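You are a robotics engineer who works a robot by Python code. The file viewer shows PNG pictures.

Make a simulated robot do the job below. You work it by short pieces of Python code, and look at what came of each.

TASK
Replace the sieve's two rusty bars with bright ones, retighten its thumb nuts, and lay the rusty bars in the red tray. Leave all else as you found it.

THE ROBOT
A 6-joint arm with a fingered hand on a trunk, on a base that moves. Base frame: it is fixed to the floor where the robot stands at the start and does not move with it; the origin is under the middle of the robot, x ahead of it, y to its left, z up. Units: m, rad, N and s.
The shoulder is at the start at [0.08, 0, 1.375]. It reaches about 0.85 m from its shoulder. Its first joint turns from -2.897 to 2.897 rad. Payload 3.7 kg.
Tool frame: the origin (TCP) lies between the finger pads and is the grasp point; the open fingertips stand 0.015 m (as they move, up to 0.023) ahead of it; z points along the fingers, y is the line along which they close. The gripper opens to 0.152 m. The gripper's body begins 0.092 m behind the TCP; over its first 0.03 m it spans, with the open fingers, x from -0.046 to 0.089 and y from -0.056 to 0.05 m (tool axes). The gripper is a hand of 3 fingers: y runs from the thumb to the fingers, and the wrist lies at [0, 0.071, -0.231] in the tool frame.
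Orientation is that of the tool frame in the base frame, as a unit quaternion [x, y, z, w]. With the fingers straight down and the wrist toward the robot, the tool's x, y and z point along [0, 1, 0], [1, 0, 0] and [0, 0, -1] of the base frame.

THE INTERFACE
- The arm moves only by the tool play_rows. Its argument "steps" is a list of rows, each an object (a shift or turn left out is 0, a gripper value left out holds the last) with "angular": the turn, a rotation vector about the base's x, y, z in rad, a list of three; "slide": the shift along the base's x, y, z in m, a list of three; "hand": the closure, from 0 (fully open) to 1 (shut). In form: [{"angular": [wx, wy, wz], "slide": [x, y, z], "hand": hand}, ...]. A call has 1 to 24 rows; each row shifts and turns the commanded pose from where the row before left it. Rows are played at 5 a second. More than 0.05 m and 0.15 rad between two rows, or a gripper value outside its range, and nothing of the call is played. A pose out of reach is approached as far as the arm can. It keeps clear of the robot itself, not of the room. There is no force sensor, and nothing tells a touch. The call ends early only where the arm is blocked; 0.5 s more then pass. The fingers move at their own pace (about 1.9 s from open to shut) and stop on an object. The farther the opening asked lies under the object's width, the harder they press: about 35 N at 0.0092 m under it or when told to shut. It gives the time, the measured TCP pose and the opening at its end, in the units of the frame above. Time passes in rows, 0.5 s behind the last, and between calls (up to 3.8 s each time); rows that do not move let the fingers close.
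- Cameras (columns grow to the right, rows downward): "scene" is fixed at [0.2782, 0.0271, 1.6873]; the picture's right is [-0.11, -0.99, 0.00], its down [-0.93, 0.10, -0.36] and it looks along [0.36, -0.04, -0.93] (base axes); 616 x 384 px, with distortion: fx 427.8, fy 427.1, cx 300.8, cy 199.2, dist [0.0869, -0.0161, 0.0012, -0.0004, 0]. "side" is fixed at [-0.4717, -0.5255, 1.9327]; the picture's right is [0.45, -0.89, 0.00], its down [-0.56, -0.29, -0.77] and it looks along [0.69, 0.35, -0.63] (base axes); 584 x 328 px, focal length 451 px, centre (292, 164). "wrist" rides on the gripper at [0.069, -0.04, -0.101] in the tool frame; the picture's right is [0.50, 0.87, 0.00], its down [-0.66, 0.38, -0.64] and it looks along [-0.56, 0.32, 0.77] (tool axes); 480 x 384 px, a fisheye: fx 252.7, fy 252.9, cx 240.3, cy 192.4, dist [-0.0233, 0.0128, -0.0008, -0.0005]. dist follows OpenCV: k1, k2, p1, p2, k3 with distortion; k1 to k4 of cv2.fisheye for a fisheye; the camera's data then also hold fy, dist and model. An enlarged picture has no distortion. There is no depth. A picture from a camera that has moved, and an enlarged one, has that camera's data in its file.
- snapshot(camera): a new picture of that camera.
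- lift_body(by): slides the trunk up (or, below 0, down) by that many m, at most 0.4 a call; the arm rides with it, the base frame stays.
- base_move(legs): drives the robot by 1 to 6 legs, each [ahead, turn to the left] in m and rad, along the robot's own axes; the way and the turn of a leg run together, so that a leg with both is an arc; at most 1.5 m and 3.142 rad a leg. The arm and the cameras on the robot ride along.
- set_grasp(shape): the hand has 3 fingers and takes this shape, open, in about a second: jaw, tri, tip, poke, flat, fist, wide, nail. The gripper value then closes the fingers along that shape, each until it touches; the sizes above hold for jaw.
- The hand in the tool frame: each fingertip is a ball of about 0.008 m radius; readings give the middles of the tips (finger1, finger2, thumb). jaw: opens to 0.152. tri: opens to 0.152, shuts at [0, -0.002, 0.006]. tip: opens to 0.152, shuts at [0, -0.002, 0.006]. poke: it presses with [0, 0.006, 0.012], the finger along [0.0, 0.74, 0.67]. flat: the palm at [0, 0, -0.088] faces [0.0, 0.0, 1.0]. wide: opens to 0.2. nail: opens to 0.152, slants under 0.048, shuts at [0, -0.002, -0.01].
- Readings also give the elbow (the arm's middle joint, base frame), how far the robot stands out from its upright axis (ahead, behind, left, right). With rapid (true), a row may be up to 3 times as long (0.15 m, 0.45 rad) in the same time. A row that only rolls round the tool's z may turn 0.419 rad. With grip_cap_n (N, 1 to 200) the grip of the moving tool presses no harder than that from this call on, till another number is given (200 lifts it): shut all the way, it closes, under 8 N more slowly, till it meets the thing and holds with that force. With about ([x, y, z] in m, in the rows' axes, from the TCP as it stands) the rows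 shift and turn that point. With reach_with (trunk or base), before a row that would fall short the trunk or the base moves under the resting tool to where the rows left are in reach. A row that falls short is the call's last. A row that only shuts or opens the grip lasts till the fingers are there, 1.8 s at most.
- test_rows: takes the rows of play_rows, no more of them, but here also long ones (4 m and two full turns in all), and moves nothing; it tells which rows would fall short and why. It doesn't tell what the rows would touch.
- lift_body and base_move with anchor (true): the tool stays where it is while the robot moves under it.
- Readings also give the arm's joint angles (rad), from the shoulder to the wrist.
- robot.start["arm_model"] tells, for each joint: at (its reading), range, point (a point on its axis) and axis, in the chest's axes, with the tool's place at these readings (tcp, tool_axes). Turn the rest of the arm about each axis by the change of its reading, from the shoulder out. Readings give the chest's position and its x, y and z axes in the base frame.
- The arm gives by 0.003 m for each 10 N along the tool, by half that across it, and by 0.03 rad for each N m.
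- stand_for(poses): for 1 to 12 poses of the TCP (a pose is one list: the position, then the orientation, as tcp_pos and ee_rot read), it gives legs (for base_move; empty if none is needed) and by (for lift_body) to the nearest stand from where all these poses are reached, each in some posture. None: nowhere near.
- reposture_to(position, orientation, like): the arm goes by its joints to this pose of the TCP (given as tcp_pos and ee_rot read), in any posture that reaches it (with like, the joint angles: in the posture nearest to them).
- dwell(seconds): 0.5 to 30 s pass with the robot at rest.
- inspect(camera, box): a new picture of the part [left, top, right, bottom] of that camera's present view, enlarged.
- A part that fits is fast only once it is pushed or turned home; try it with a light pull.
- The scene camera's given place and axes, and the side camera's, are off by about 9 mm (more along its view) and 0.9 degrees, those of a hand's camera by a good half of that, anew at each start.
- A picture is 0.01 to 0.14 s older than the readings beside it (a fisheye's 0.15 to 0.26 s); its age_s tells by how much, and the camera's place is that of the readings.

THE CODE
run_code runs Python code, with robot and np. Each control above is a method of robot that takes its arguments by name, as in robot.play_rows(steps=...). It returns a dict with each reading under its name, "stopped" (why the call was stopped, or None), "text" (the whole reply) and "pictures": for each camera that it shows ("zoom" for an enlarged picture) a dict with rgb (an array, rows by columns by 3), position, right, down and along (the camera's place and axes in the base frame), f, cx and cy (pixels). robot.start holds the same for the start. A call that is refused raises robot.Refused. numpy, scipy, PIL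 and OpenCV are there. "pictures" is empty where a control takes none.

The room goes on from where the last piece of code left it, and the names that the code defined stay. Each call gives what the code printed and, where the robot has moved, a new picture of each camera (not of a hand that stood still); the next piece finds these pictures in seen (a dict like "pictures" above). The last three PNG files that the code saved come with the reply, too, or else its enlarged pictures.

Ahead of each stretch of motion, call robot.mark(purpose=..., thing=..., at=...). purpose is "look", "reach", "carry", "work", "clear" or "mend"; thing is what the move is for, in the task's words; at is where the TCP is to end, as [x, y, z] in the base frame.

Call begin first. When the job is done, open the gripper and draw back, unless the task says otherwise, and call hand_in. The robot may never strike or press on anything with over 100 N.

Request:
begin()

```text
The code runs in /workdir/runs/start0.
time: 0.0
tcp_pos: [0.544, 0.2508, 1.0165]
ee_rot: [0.706, 0.708, 0.0, 0.001]
gripper_width: 0.1518
shape: jaw
fingertips: [[0.0722, 0.0419, 0.0068], [-0.0729, 0.0428, 0.0066], [-0.0005, -0.0845, 0.0057]]
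joint angles: [-0.438, 1.34, 0.0, 0.04, 0.305, -2.011, 0.478]
elbow: [0.3858, 0.1445, 1.3327]
trunk travel left (down, up): [-0.736, 0.104]
robot x, y, heading: [0.0034, 0.0004, 0.002]
stands out: [0.675, 0.268, 0.346, 0.304]
chest position: [-0.0004, -0.0, 1.3742]
chest axes: [[1.0, 0.0, 0.0], [0.0, 1.0, -0.0001], [0.0, 0.0001, 1.0]]
at 0 s; pictures: scene, wrist, side
```

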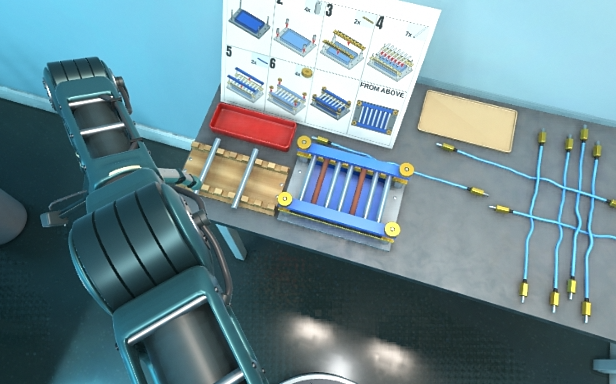

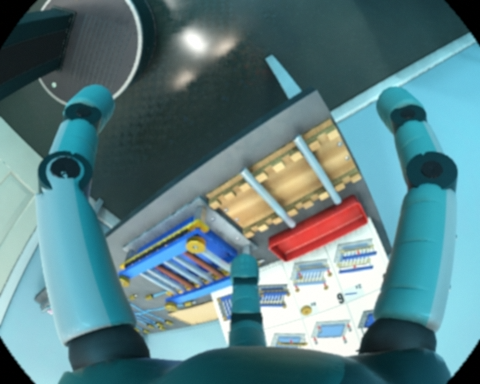

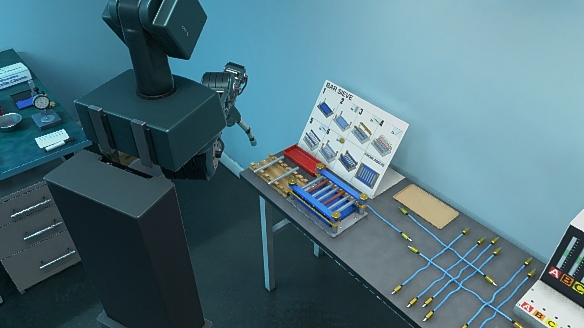

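```python
from PIL import Image
import json
print({k:(v if k not in('pictures',) else None) for k,v in robot.start.items()})
def save(p,name):
    Image.fromarray(np.asarray(p['rgb']).astype(np.uint8)).save(name)
r=robot.inspect(camera='scene',box=[215,0,445,150]); save(r['pictures']['zoom'],'a.png')
print({k:v for k,v in r['pictures']['zoom'].items() if k!='rgb'}, r['pictures']['zoom']['rgb'].shape)
r=robot.inspect(camera='scene',box=[265,125,425,255]); save(r['pictures']['zoom'],'b.png')
r=robot.inspect(camera='scene',box=[170,90,310,225]); save(r['pictures']['zoom'],'c.png')
```

```text
{'stopped': None, 'text': 'time: 0.0\ntcp_pos: [0.544, 0.2508, 1.0165]\nee_rot: [0.706, 0.708, 0.0, 0.001]\ngripper_width: 0.1518\nshape: jaw\nfingertips: [[0.0722, 0.0419, 0.0068], [-0.0729, 0.0428, 0.0066], [-0.0005, -0.0845, 0.0057]]\njoint angles: [-0.438, 1.34, 0.0, 0.04, 0.305, -2.011, 0.478]\nelbow: [0.3858, 0.1445, 1.3327]\ntrunk travel left (down, up): [-0.736, 0.104]\nrobot x, y, heading: [0.0034, 0.0004, 0.002]\nstands out: [0.675, 0.268, 0.346, 0.304]\nchest position: [-0.0004, -0.0, 1.3742]\nchest axes: [[1.0, 0.0, 0.0], [0.0, 1.0, -0.0001], [0.0, 0.0001, 1.0]]', 'time': 0.0, 'tcp_pos': [0.544, 0.2508, 1.0165], 'ee_rot': [0.706, 0.708, 0.0, 0.001], 'gripper_width': 0.1518, 'shape': 'jaw', 'fingertips': [[0.0722, 0.0419, 0.0068], [-0.0729, 0.0428, 0.0066], [-0.0005, -0.0845, 0.0057]], 'joint angles': [-0.438, 1.34, 0.0, 0.04, 0.305, -2.011, 0.478], 'elbow': [0.3858, 0.1445, 1.3327], 'trunk travel left (down, up)': [-0.736, 0.104], 'robot x, y, heading': [0.0034, 0.0004, 0.002], 'stands out': [0.675, 0.268, 0.346, 0.304], 'chest position': [-0.0004, -0.0, 1.3742], 'chest axes': [[1.0, 0.0, 0.0], [0.0, 1.0, -0.0001], [0.0, 0.0001, 1.0]], 'pictures': None, 'arm_model': {'at':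 [-0.43755, 1.34006, 0.0, 0.03997, 0.30578, -2.0101, 0.47787], 'range': [[-2.86234, 2.86234], [-1.15192, 2.16421], [0.0, 0.0], [0.03491, 2.56563], [-2.86234, 2.86234], [-2.00713, 0.95993], [-3.00197, 3.00197]], 'point': [[0.0799, -0.0001, 0.0983], [0.0799, -0.0001, 0.0001], [0.1702, 0.0421, -0.0233], [0.3882, 0.144, -0.0438], [0.4566, 0.1761, -0.0941], [0.6149, 0.2501, -0.1279], [0.57, 0.2501, -0.1815]], 'axis': [[0.0, 0.0001, -1.0], [0.4237, -0.9058, -0.0001], [0.0, 0.0, 0.0], [0.4237, -0.9058, -0.0001], [0.8894, 0.416, -0.1895], [0.3523, -0.888, -0.2956], [-0.6418, 0.0006, -0.7668]], 'slides': [False, False, False, False, False, False, False], 'tcp': [0.5445, 0.2502, -0.3585], 'tool_axes': [[0.0003, 1.0, 0.0005], [1.0, -0.0003, 0.0013], [0.0013, 0.0005, -1.0]]}}
{'position': array([0.2782, 0.0271, 1.6873]), 'right': array([-0.1063, -0.9943,  0.    ]), 'down': array([-0.9274,  0.0992, -0.3607]), 'along': array([ 0.3587, -0.0384, -0.9327]), 'f': 1116.7, 'cx': 232.9, 'cy': 512.4, 'age_s': 0.09} (385, 616, 3)
at 0 s; pictures: a.png, b.png, c.png
```

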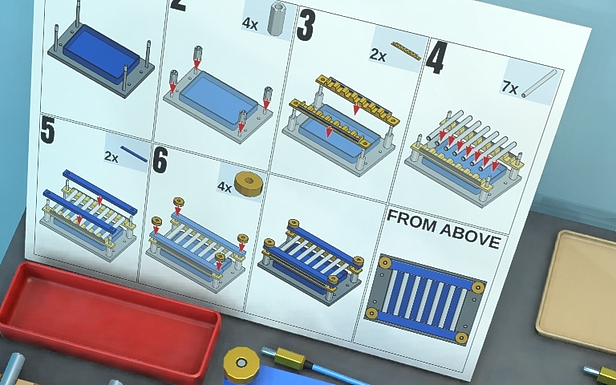

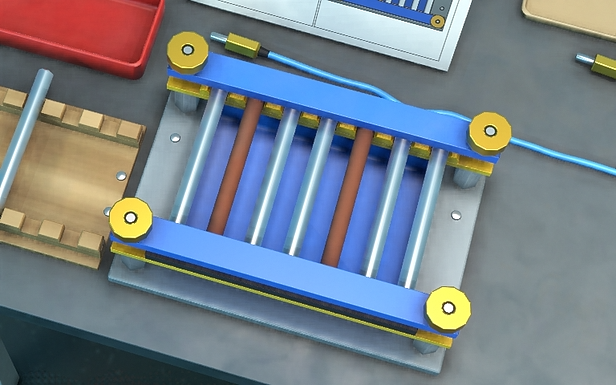

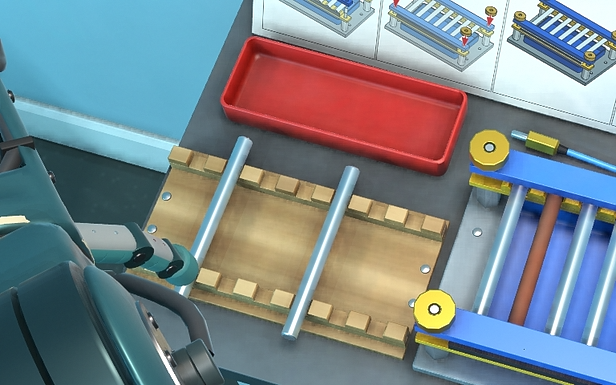

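```python
def zoom(cam,box,name,scale=2):
    r=robot.inspect(camera=cam,box=box); p=r['pictures']['zoom']
    im=Image.fromarray(np.asarray(p['rgb']).astype(np.uint8))
    if scale!=1: im=im.resize((im.width*scale,im.height*scale),Image.LANCZOS)
    im.save(name); return p
p=zoom('scene',[268,180,368,245],'a.png')
p=zoom('side',[270,150,380,245],'b.png')
p=zoom('scene',[315,10,430,80],'c.png')
```

```text
at 0 s; pictures: a.png, b.png, c.png
```

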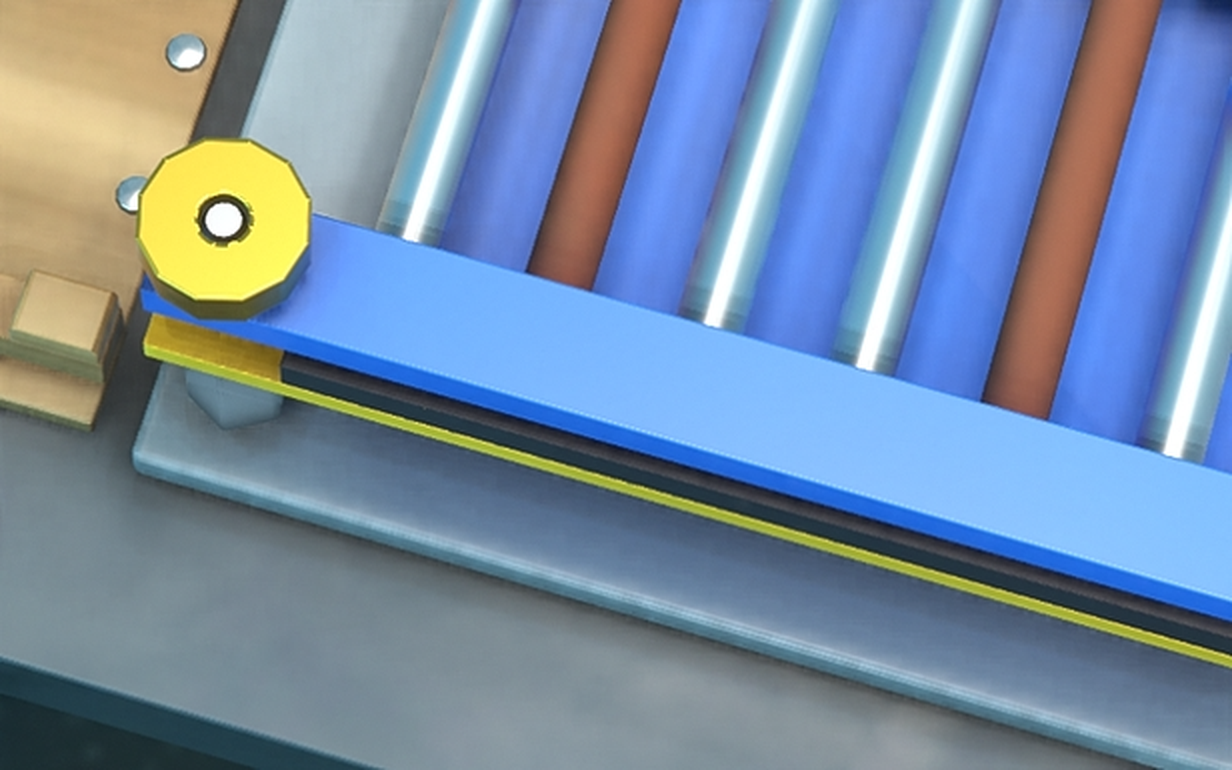

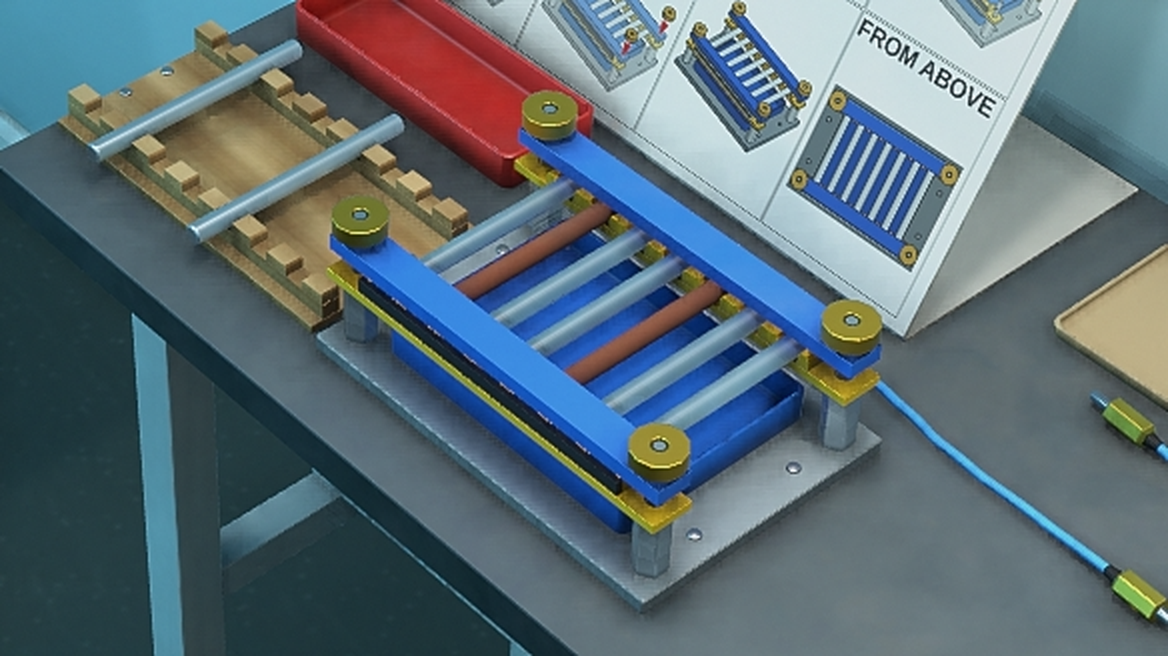

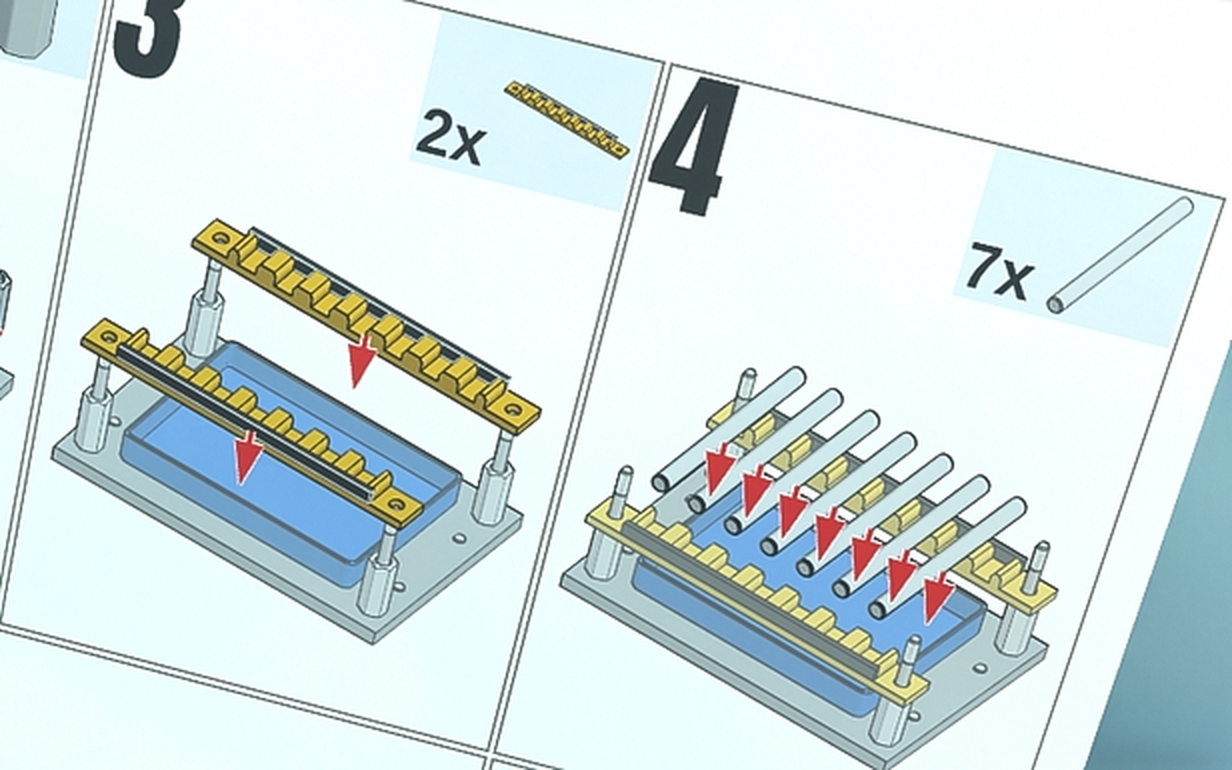

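```python
p=zoom('scene',[220,40,330,115],'a.png')
p=zoom('scene',[330,145,430,210],'b.png')
p=zoom('side',[315,185,375,240],'c.png')
```

```text
at 0 s; pictures: a.png, b.png, c.png
```

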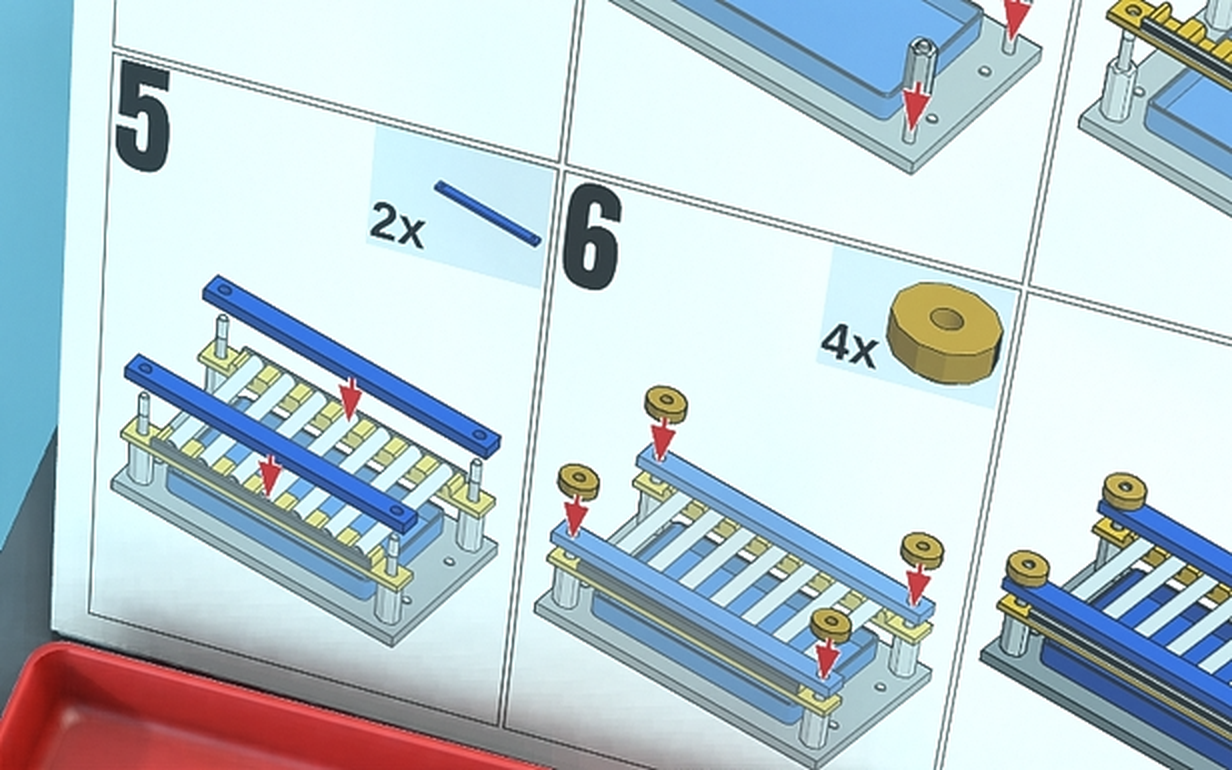

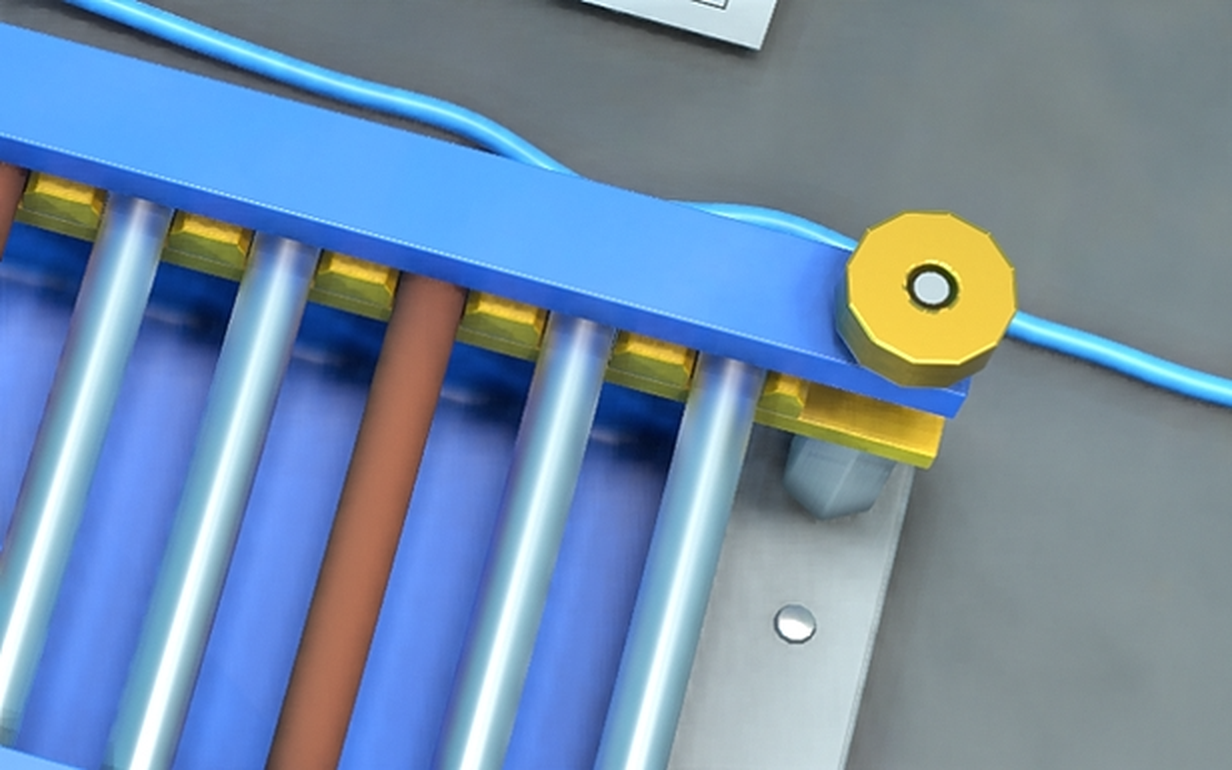

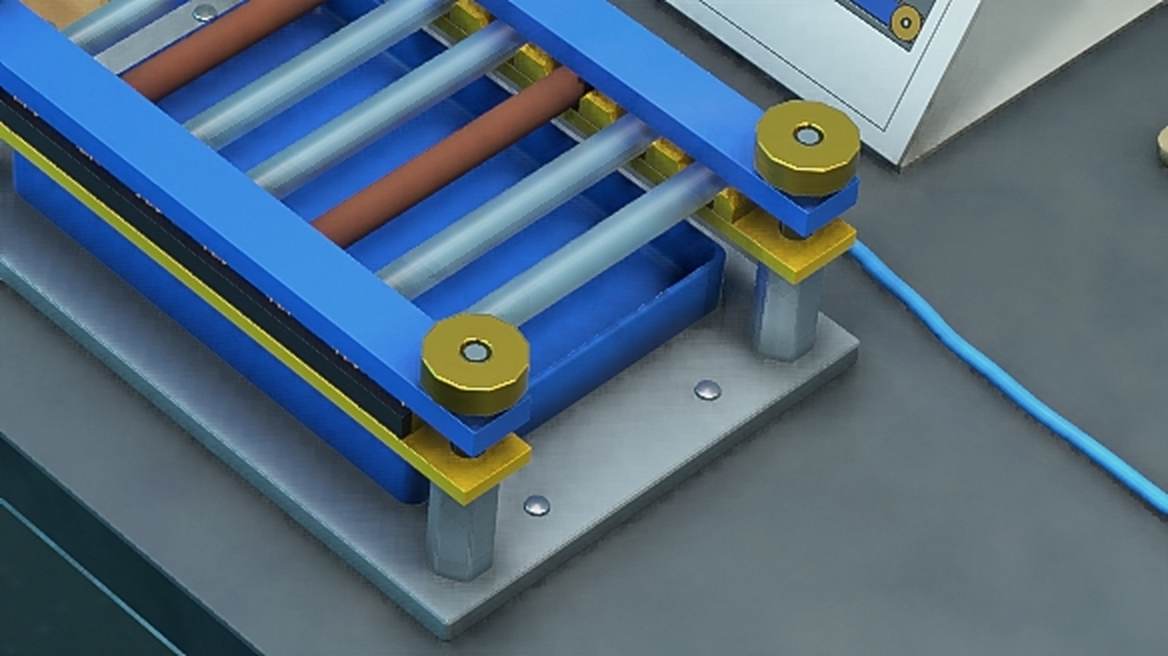

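```python
import cv2, pickle
from scipy.spatial.transform import Rotation as R
from scipy.optimize import least_squares
np.set_printoptions(precision=4,suppress=True,linewidth=160)
for k,p in robot.start['pictures'].items(): print(k,{a:b for a,b in p.items() if a!='rgb'})
Z={}
def zz(key,cam,box):
    r=robot.inspect(camera=cam,box=box); p=dict(r['pictures']['zoom']); p['cam']=cam; p['read']={k:v for k,v in r.items() if k not in('pictures','text')}; Z[key]=p; return p
def show(p,name,scale=2,grid=False):
    im=Image.fromarray(np.asarray(p['rgb']).astype(np.uint8))
    im=im.resize((int(im.width*scale),int(im.height*scale)),Image.LANCZOS); im.save(name)
p=zz('s1','scene',[265,125,425,255]); show(p,'a.png'); print({a:b for a,b in p.items() if a!='rgb'})
p=zz('d1','side',[270,150,380,245]); show(p,'b.png');print({a:b for a,b in p.items() if a not in('rgb','read')})
p=zz('w1','wrist',[100,180,280,320]); show(p,'c.png');print({a:b for a,b in p.items() if a not in('rgb','read')})
```

```text
scene {'position': array([0.2782, 0.0271, 1.6873]), 'right': array([-0.1063, -0.9943,  0.    ]), 'down': array([-0.9274,  0.0992, -0.3607]), 'along': array([ 0.3587, -0.0384, -0.9327]), 'f': 427.8, 'cx': 300.8, 'cy': 199.2, 'fy': 427.1, 'dist': array([ 0.0869, -0.0161,  0.0012, -0.0004,  0.    ]), 'model': 'radial', 'age_s': 0.09}
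wrist {'position': array([0.5058, 0.3192, 1.1185]), 'right': array([0.866 , 0.5   , 0.0008]), 'down': array([ 0.3817, -0.6622,  0.6449]), 'along': array([ 0.323 , -0.5582, -0.7643]), 'f': 252.7, 'cx': 240.3, 'cy': 192.4, 'fy': 252.9, 'dist': array([-0.0233,  0.0128, -0.0008, -0.0005]), 'model': 'fisheye', 'age_s': 0.228}
side {'position': array([-0.4717, -0.5255,  1.9327]), 'right': array([ 0.4522, -0.8919,  0.    ]), 'down': array([-0.565 , -0.2864, -0.7738]), 'along': array([ 0.6902,  0.3499, -0.6335]), 'f': 450.6, 'cx': 292.0, 'cy': 164.0, 'age_s': 0.126}
{'position': array([0.2782, 0.0271, 1.6873]), 'right': array([-0.1063, -0.9943,  0.    ]), 'down': array([-0.9274,  0.0992, -0.3607]), 'along': array([ 0.3587, -0.0384, -0.9327]), 'f': 1268.1, 'cx': 178.0, 'cy': 219.8, 'age_s': 0.09, 'cam': 'scene', 'read': {'stopped': None, '2.96 times; it has an f, cx and cy of its own': ''}}
{'position': array([-0.4717, -0.5255,  1.9327]), 'right': array([ 0.4522, -0.8919,  0.    ]), 'down': array([-0.565 , -0.2864, -0.7738]), 'along': array([ 0.6902,  0.3499, -0.6335]), 'f': 1555.7, 'cx': 178.1, 'cy': 48.3, 'age_s': 0.126, 'cam': 'side'}
{'position': array([0.5058, 0.3192, 1.1185]), 'right': array([0.866 , 0.5   , 0.0008]), 'down': array([ 0.3817, -0.6622,  0.6449]), 'along': array([ 0.323 , -0.5582, -0.7643]), 'f': 548.9, 'cx': 383.8, 'cy': 80.5, 'age_s': 0.228, 'cam': 'wrist'}
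at 0 s; pictures: a.png, b.png, c.png
```

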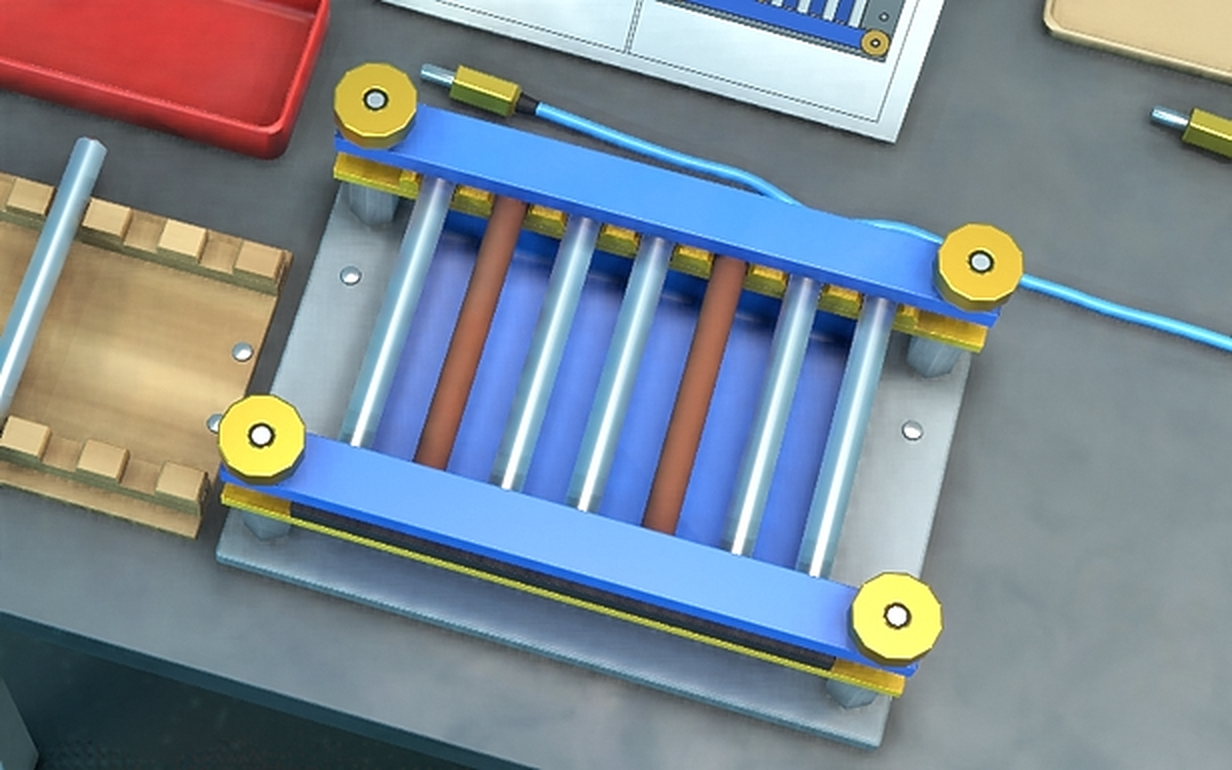

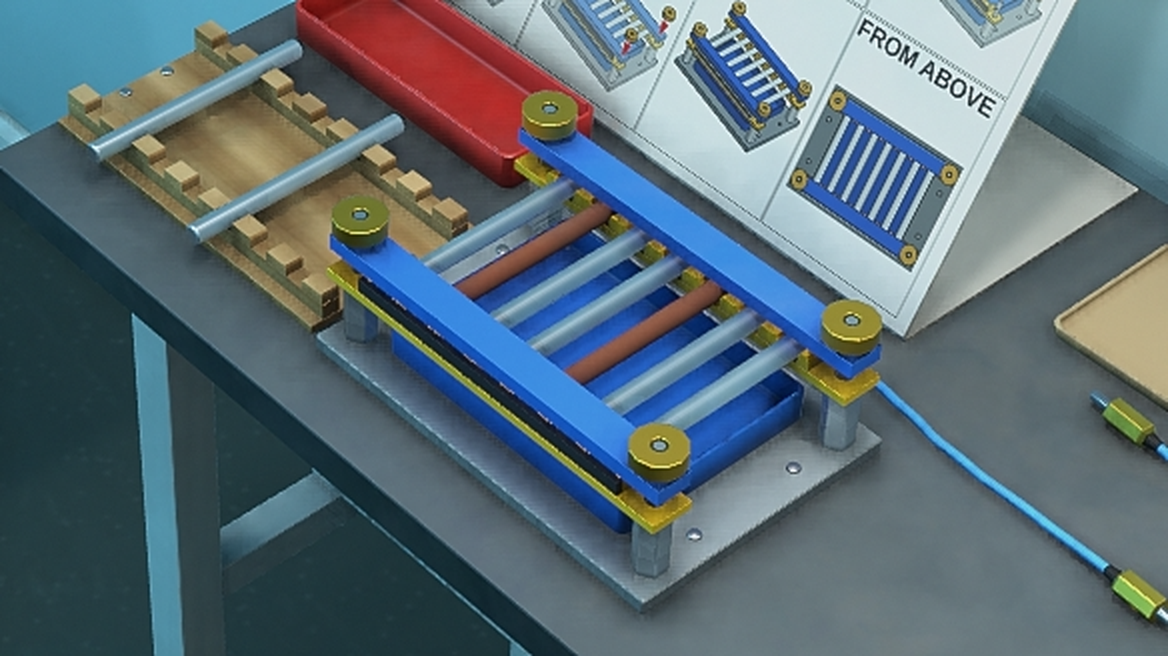

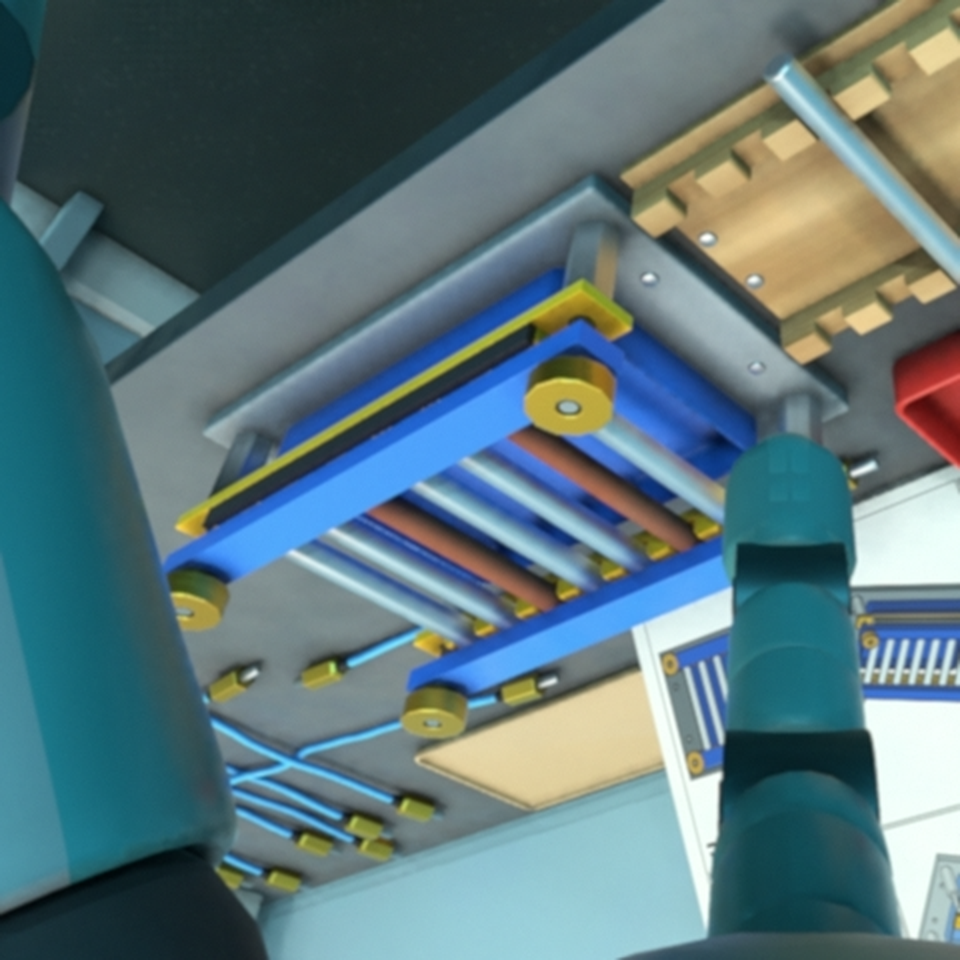

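```python
def ray(p,X,Y,s=2):
    d=p['along']+p['right']*(X/s-p['cx'])/p['f']+p['down']*(Y/s-p['cy'])/p['f']
    return np.array(p['position']),d/np.linalg.norm(d)
def tri(rays):
    A=np.zeros((3,3));b=np.zeros(3)
    for o,d in rays:
        M=np.eye(3)-np.outer(d,d);A+=M;b+=M@o
    x=np.linalg.solve(A,b)
    return x,[np.linalg.norm(np.cross(x-o,d)) for o,d in rays]
obs={'NL':{'s1':(261,435),'d1':(361,215),'w1':(568,407)},
'NR':{'s1':(897,615),'d1':(660,446),'w1':(184,611)},
'FL':{'s1':(375.5,100),'d1':(549,109)},
'FR':{'s1':(981,262),'d1':(852,320),'w1':(432,722)},
'scrFL':{'s1':(350,275),'d1':(502,250),'w1':(756,367)},
'scrFR':{'s1':(912,430),'d1':(794,467)},
'rack1':{'s1':(242,352),'w1':(755,281)},
'rack2':{'s1':(216,423),'w1':(708,238)},
}
for k,o in obs.items():
    print(k,*tri([ray(Z[c],*xy) for c,xy in o.items()]))
    cs=list(o)
    if len(cs)==3:
        for i,j in((0,1),(0,2),(1,2)): print('   ',cs[i],cs[j],*tri([ray(Z[c],*o[c]) for c in(cs[i],cs[j])]))
```

```text
NL [0.5976 0.0184 0.8782] [np.float64(0.00805106990075684), np.float64(0.006266580247255234), np.float64(0.006365232677655041)]
    s1 d1 [0.6039 0.0222 0.8633] [np.float64(0.00494447273408397), np.float64(0.004944472734083902)]
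    s1 w1 [0.5944 0.026  0.8892] [np.float64(0.003934373563128678), np.float64(0.003934373563128749)]
    d1 w1 [0.5998 0.0125 0.8769] [np.float64(0.003916197613741948), np.float64(0.003916197613741997)]
NR [ 0.5103 -0.1844  0.8824] [np.float64(0.007218886896696439), np.float64(0.004955755477944521), np.float64(0.006976018303093648)]
    s1 d1 [ 0.5126 -0.1835  0.8718] [np.float64(0.003952539170052528), np.float64(0.003952539170052665)]
    s1 w1 [ 0.5097 -0.1767  0.8902] [np.float64(0.005029927309080403), np.float64(0.005029927309080276)]
    d1 w1 [ 0.5115 -0.1897  0.8829] [np.float64(0.004244688838484972), np.float64(0.0042446888384849914)]
FL [ 0.7307 -0.0302  0.8612] [np.float64(0.0026188948986220367), np.float64(0.0026188948986221004)]
FR [ 0.6349 -0.2359  0.8819] [np.float64(0.005843799762381562), np.float64(0.005251688754074184), np.float64(0.008062864368741133)]
    s1 d1 [ 0.6376 -0.2359  0.8711] [np.float64(0.002326061246319087), np.float64(0.002326061246319379)]
    s1 w1 [ 0.6332 -0.2284  0.8897] [np.float64(0.005152743459667058), np.float64(0.005152743459667093)]
    d1 w1 [ 0.6368 -0.2397  0.8824] [np.float64(0.005872603294691923), np.float64(0.005872603294691932)]
scrFL [ 0.6935 -0.0211  0.793 ] [np.float64(0.0069439687879732865), np.float64(0.005673767536724696), np.float64(0.006975104612773)]
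    s1 d1 [ 0.7001 -0.018   0.7779] [np.float64(0.003570133869199988), np.float64(0.0035701338692000575)]
    s1 w1 [ 0.6886 -0.0137  0.806 ] [np.float64(0.0038436846242680543), np.float64(0.0038436846242678856)]
    d1 w1 [ 0.6961 -0.0257  0.7918] [np.float64(0.00484117274573478), np.float64(0.004841172745735018)]
scrFR [ 0.608  -0.2234  0.788 ] [np.float64(0.0033342218409492404), np.float64(0.0033342218409492027)]
rack1 [0.663  0.0302 0.8021] [np.float64(0.004059609434676073), np.float64(0.0040596094346761254)]
rack2 [0.635  0.0423 0.802 ] [np.float64(0.003775075825980075), np.float64(0.003775075825979875)]
at 0 s; pictures: none, as the robot has not moved
```

```python
p=zz('s2','scene',[140,150,240,215]); show(p,'a.png')
p=zz('d2','side',[190,55,290,155]); show(p,'b.png')
p=zz('s3','scene',[20,170,120,240]); show(p,'c.png')
```

```text
at 0 s; pictures: a.png, b.png, c.png
```

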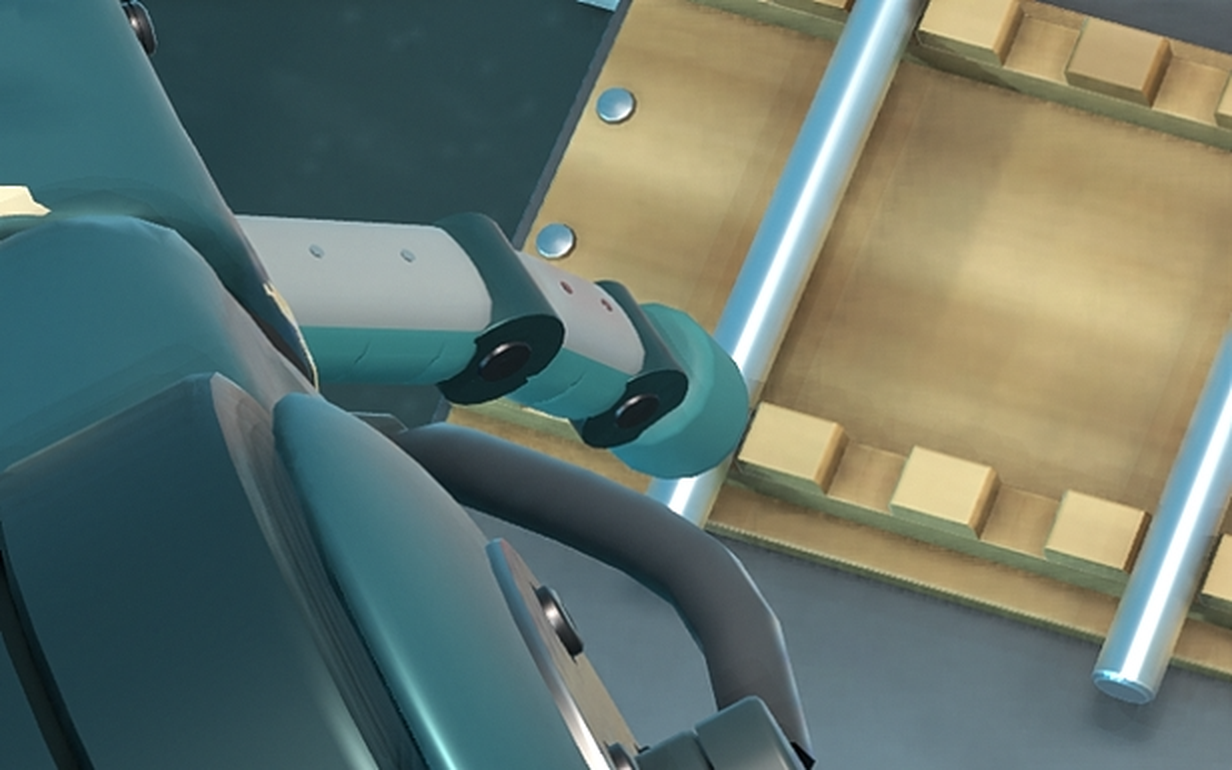

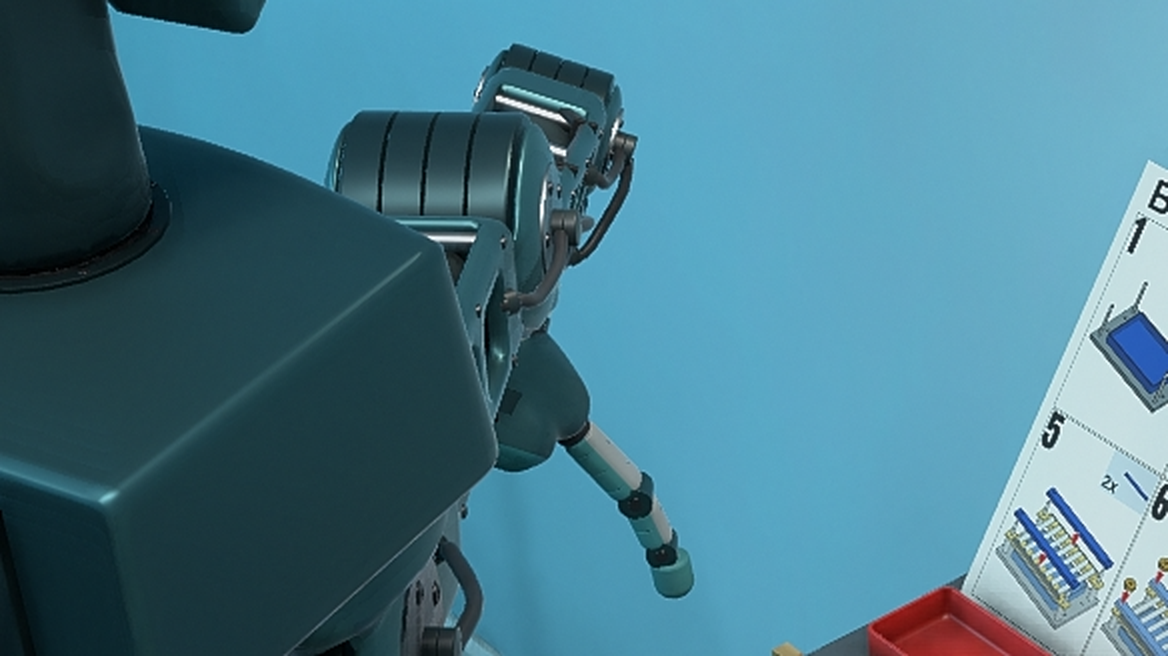

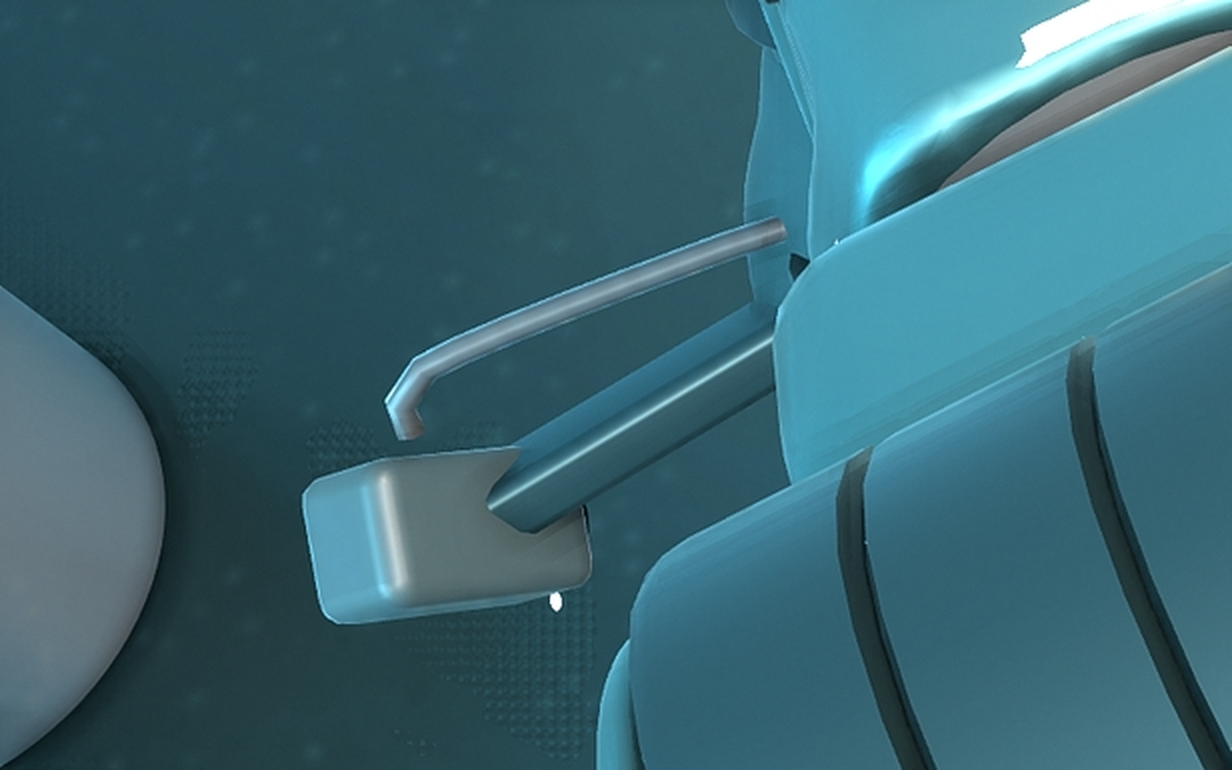

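```python
p=zz('s4','scene',[170,0,550,300]); show(p,'a.png')
p=zz('d3','side',[220,60,480,260]); show(p,'b.png')
show(robot.start['pictures']['wrist'],'c.png',2.5)
```

```text
at 0 s; pictures: a.png, b.png, c.png
```

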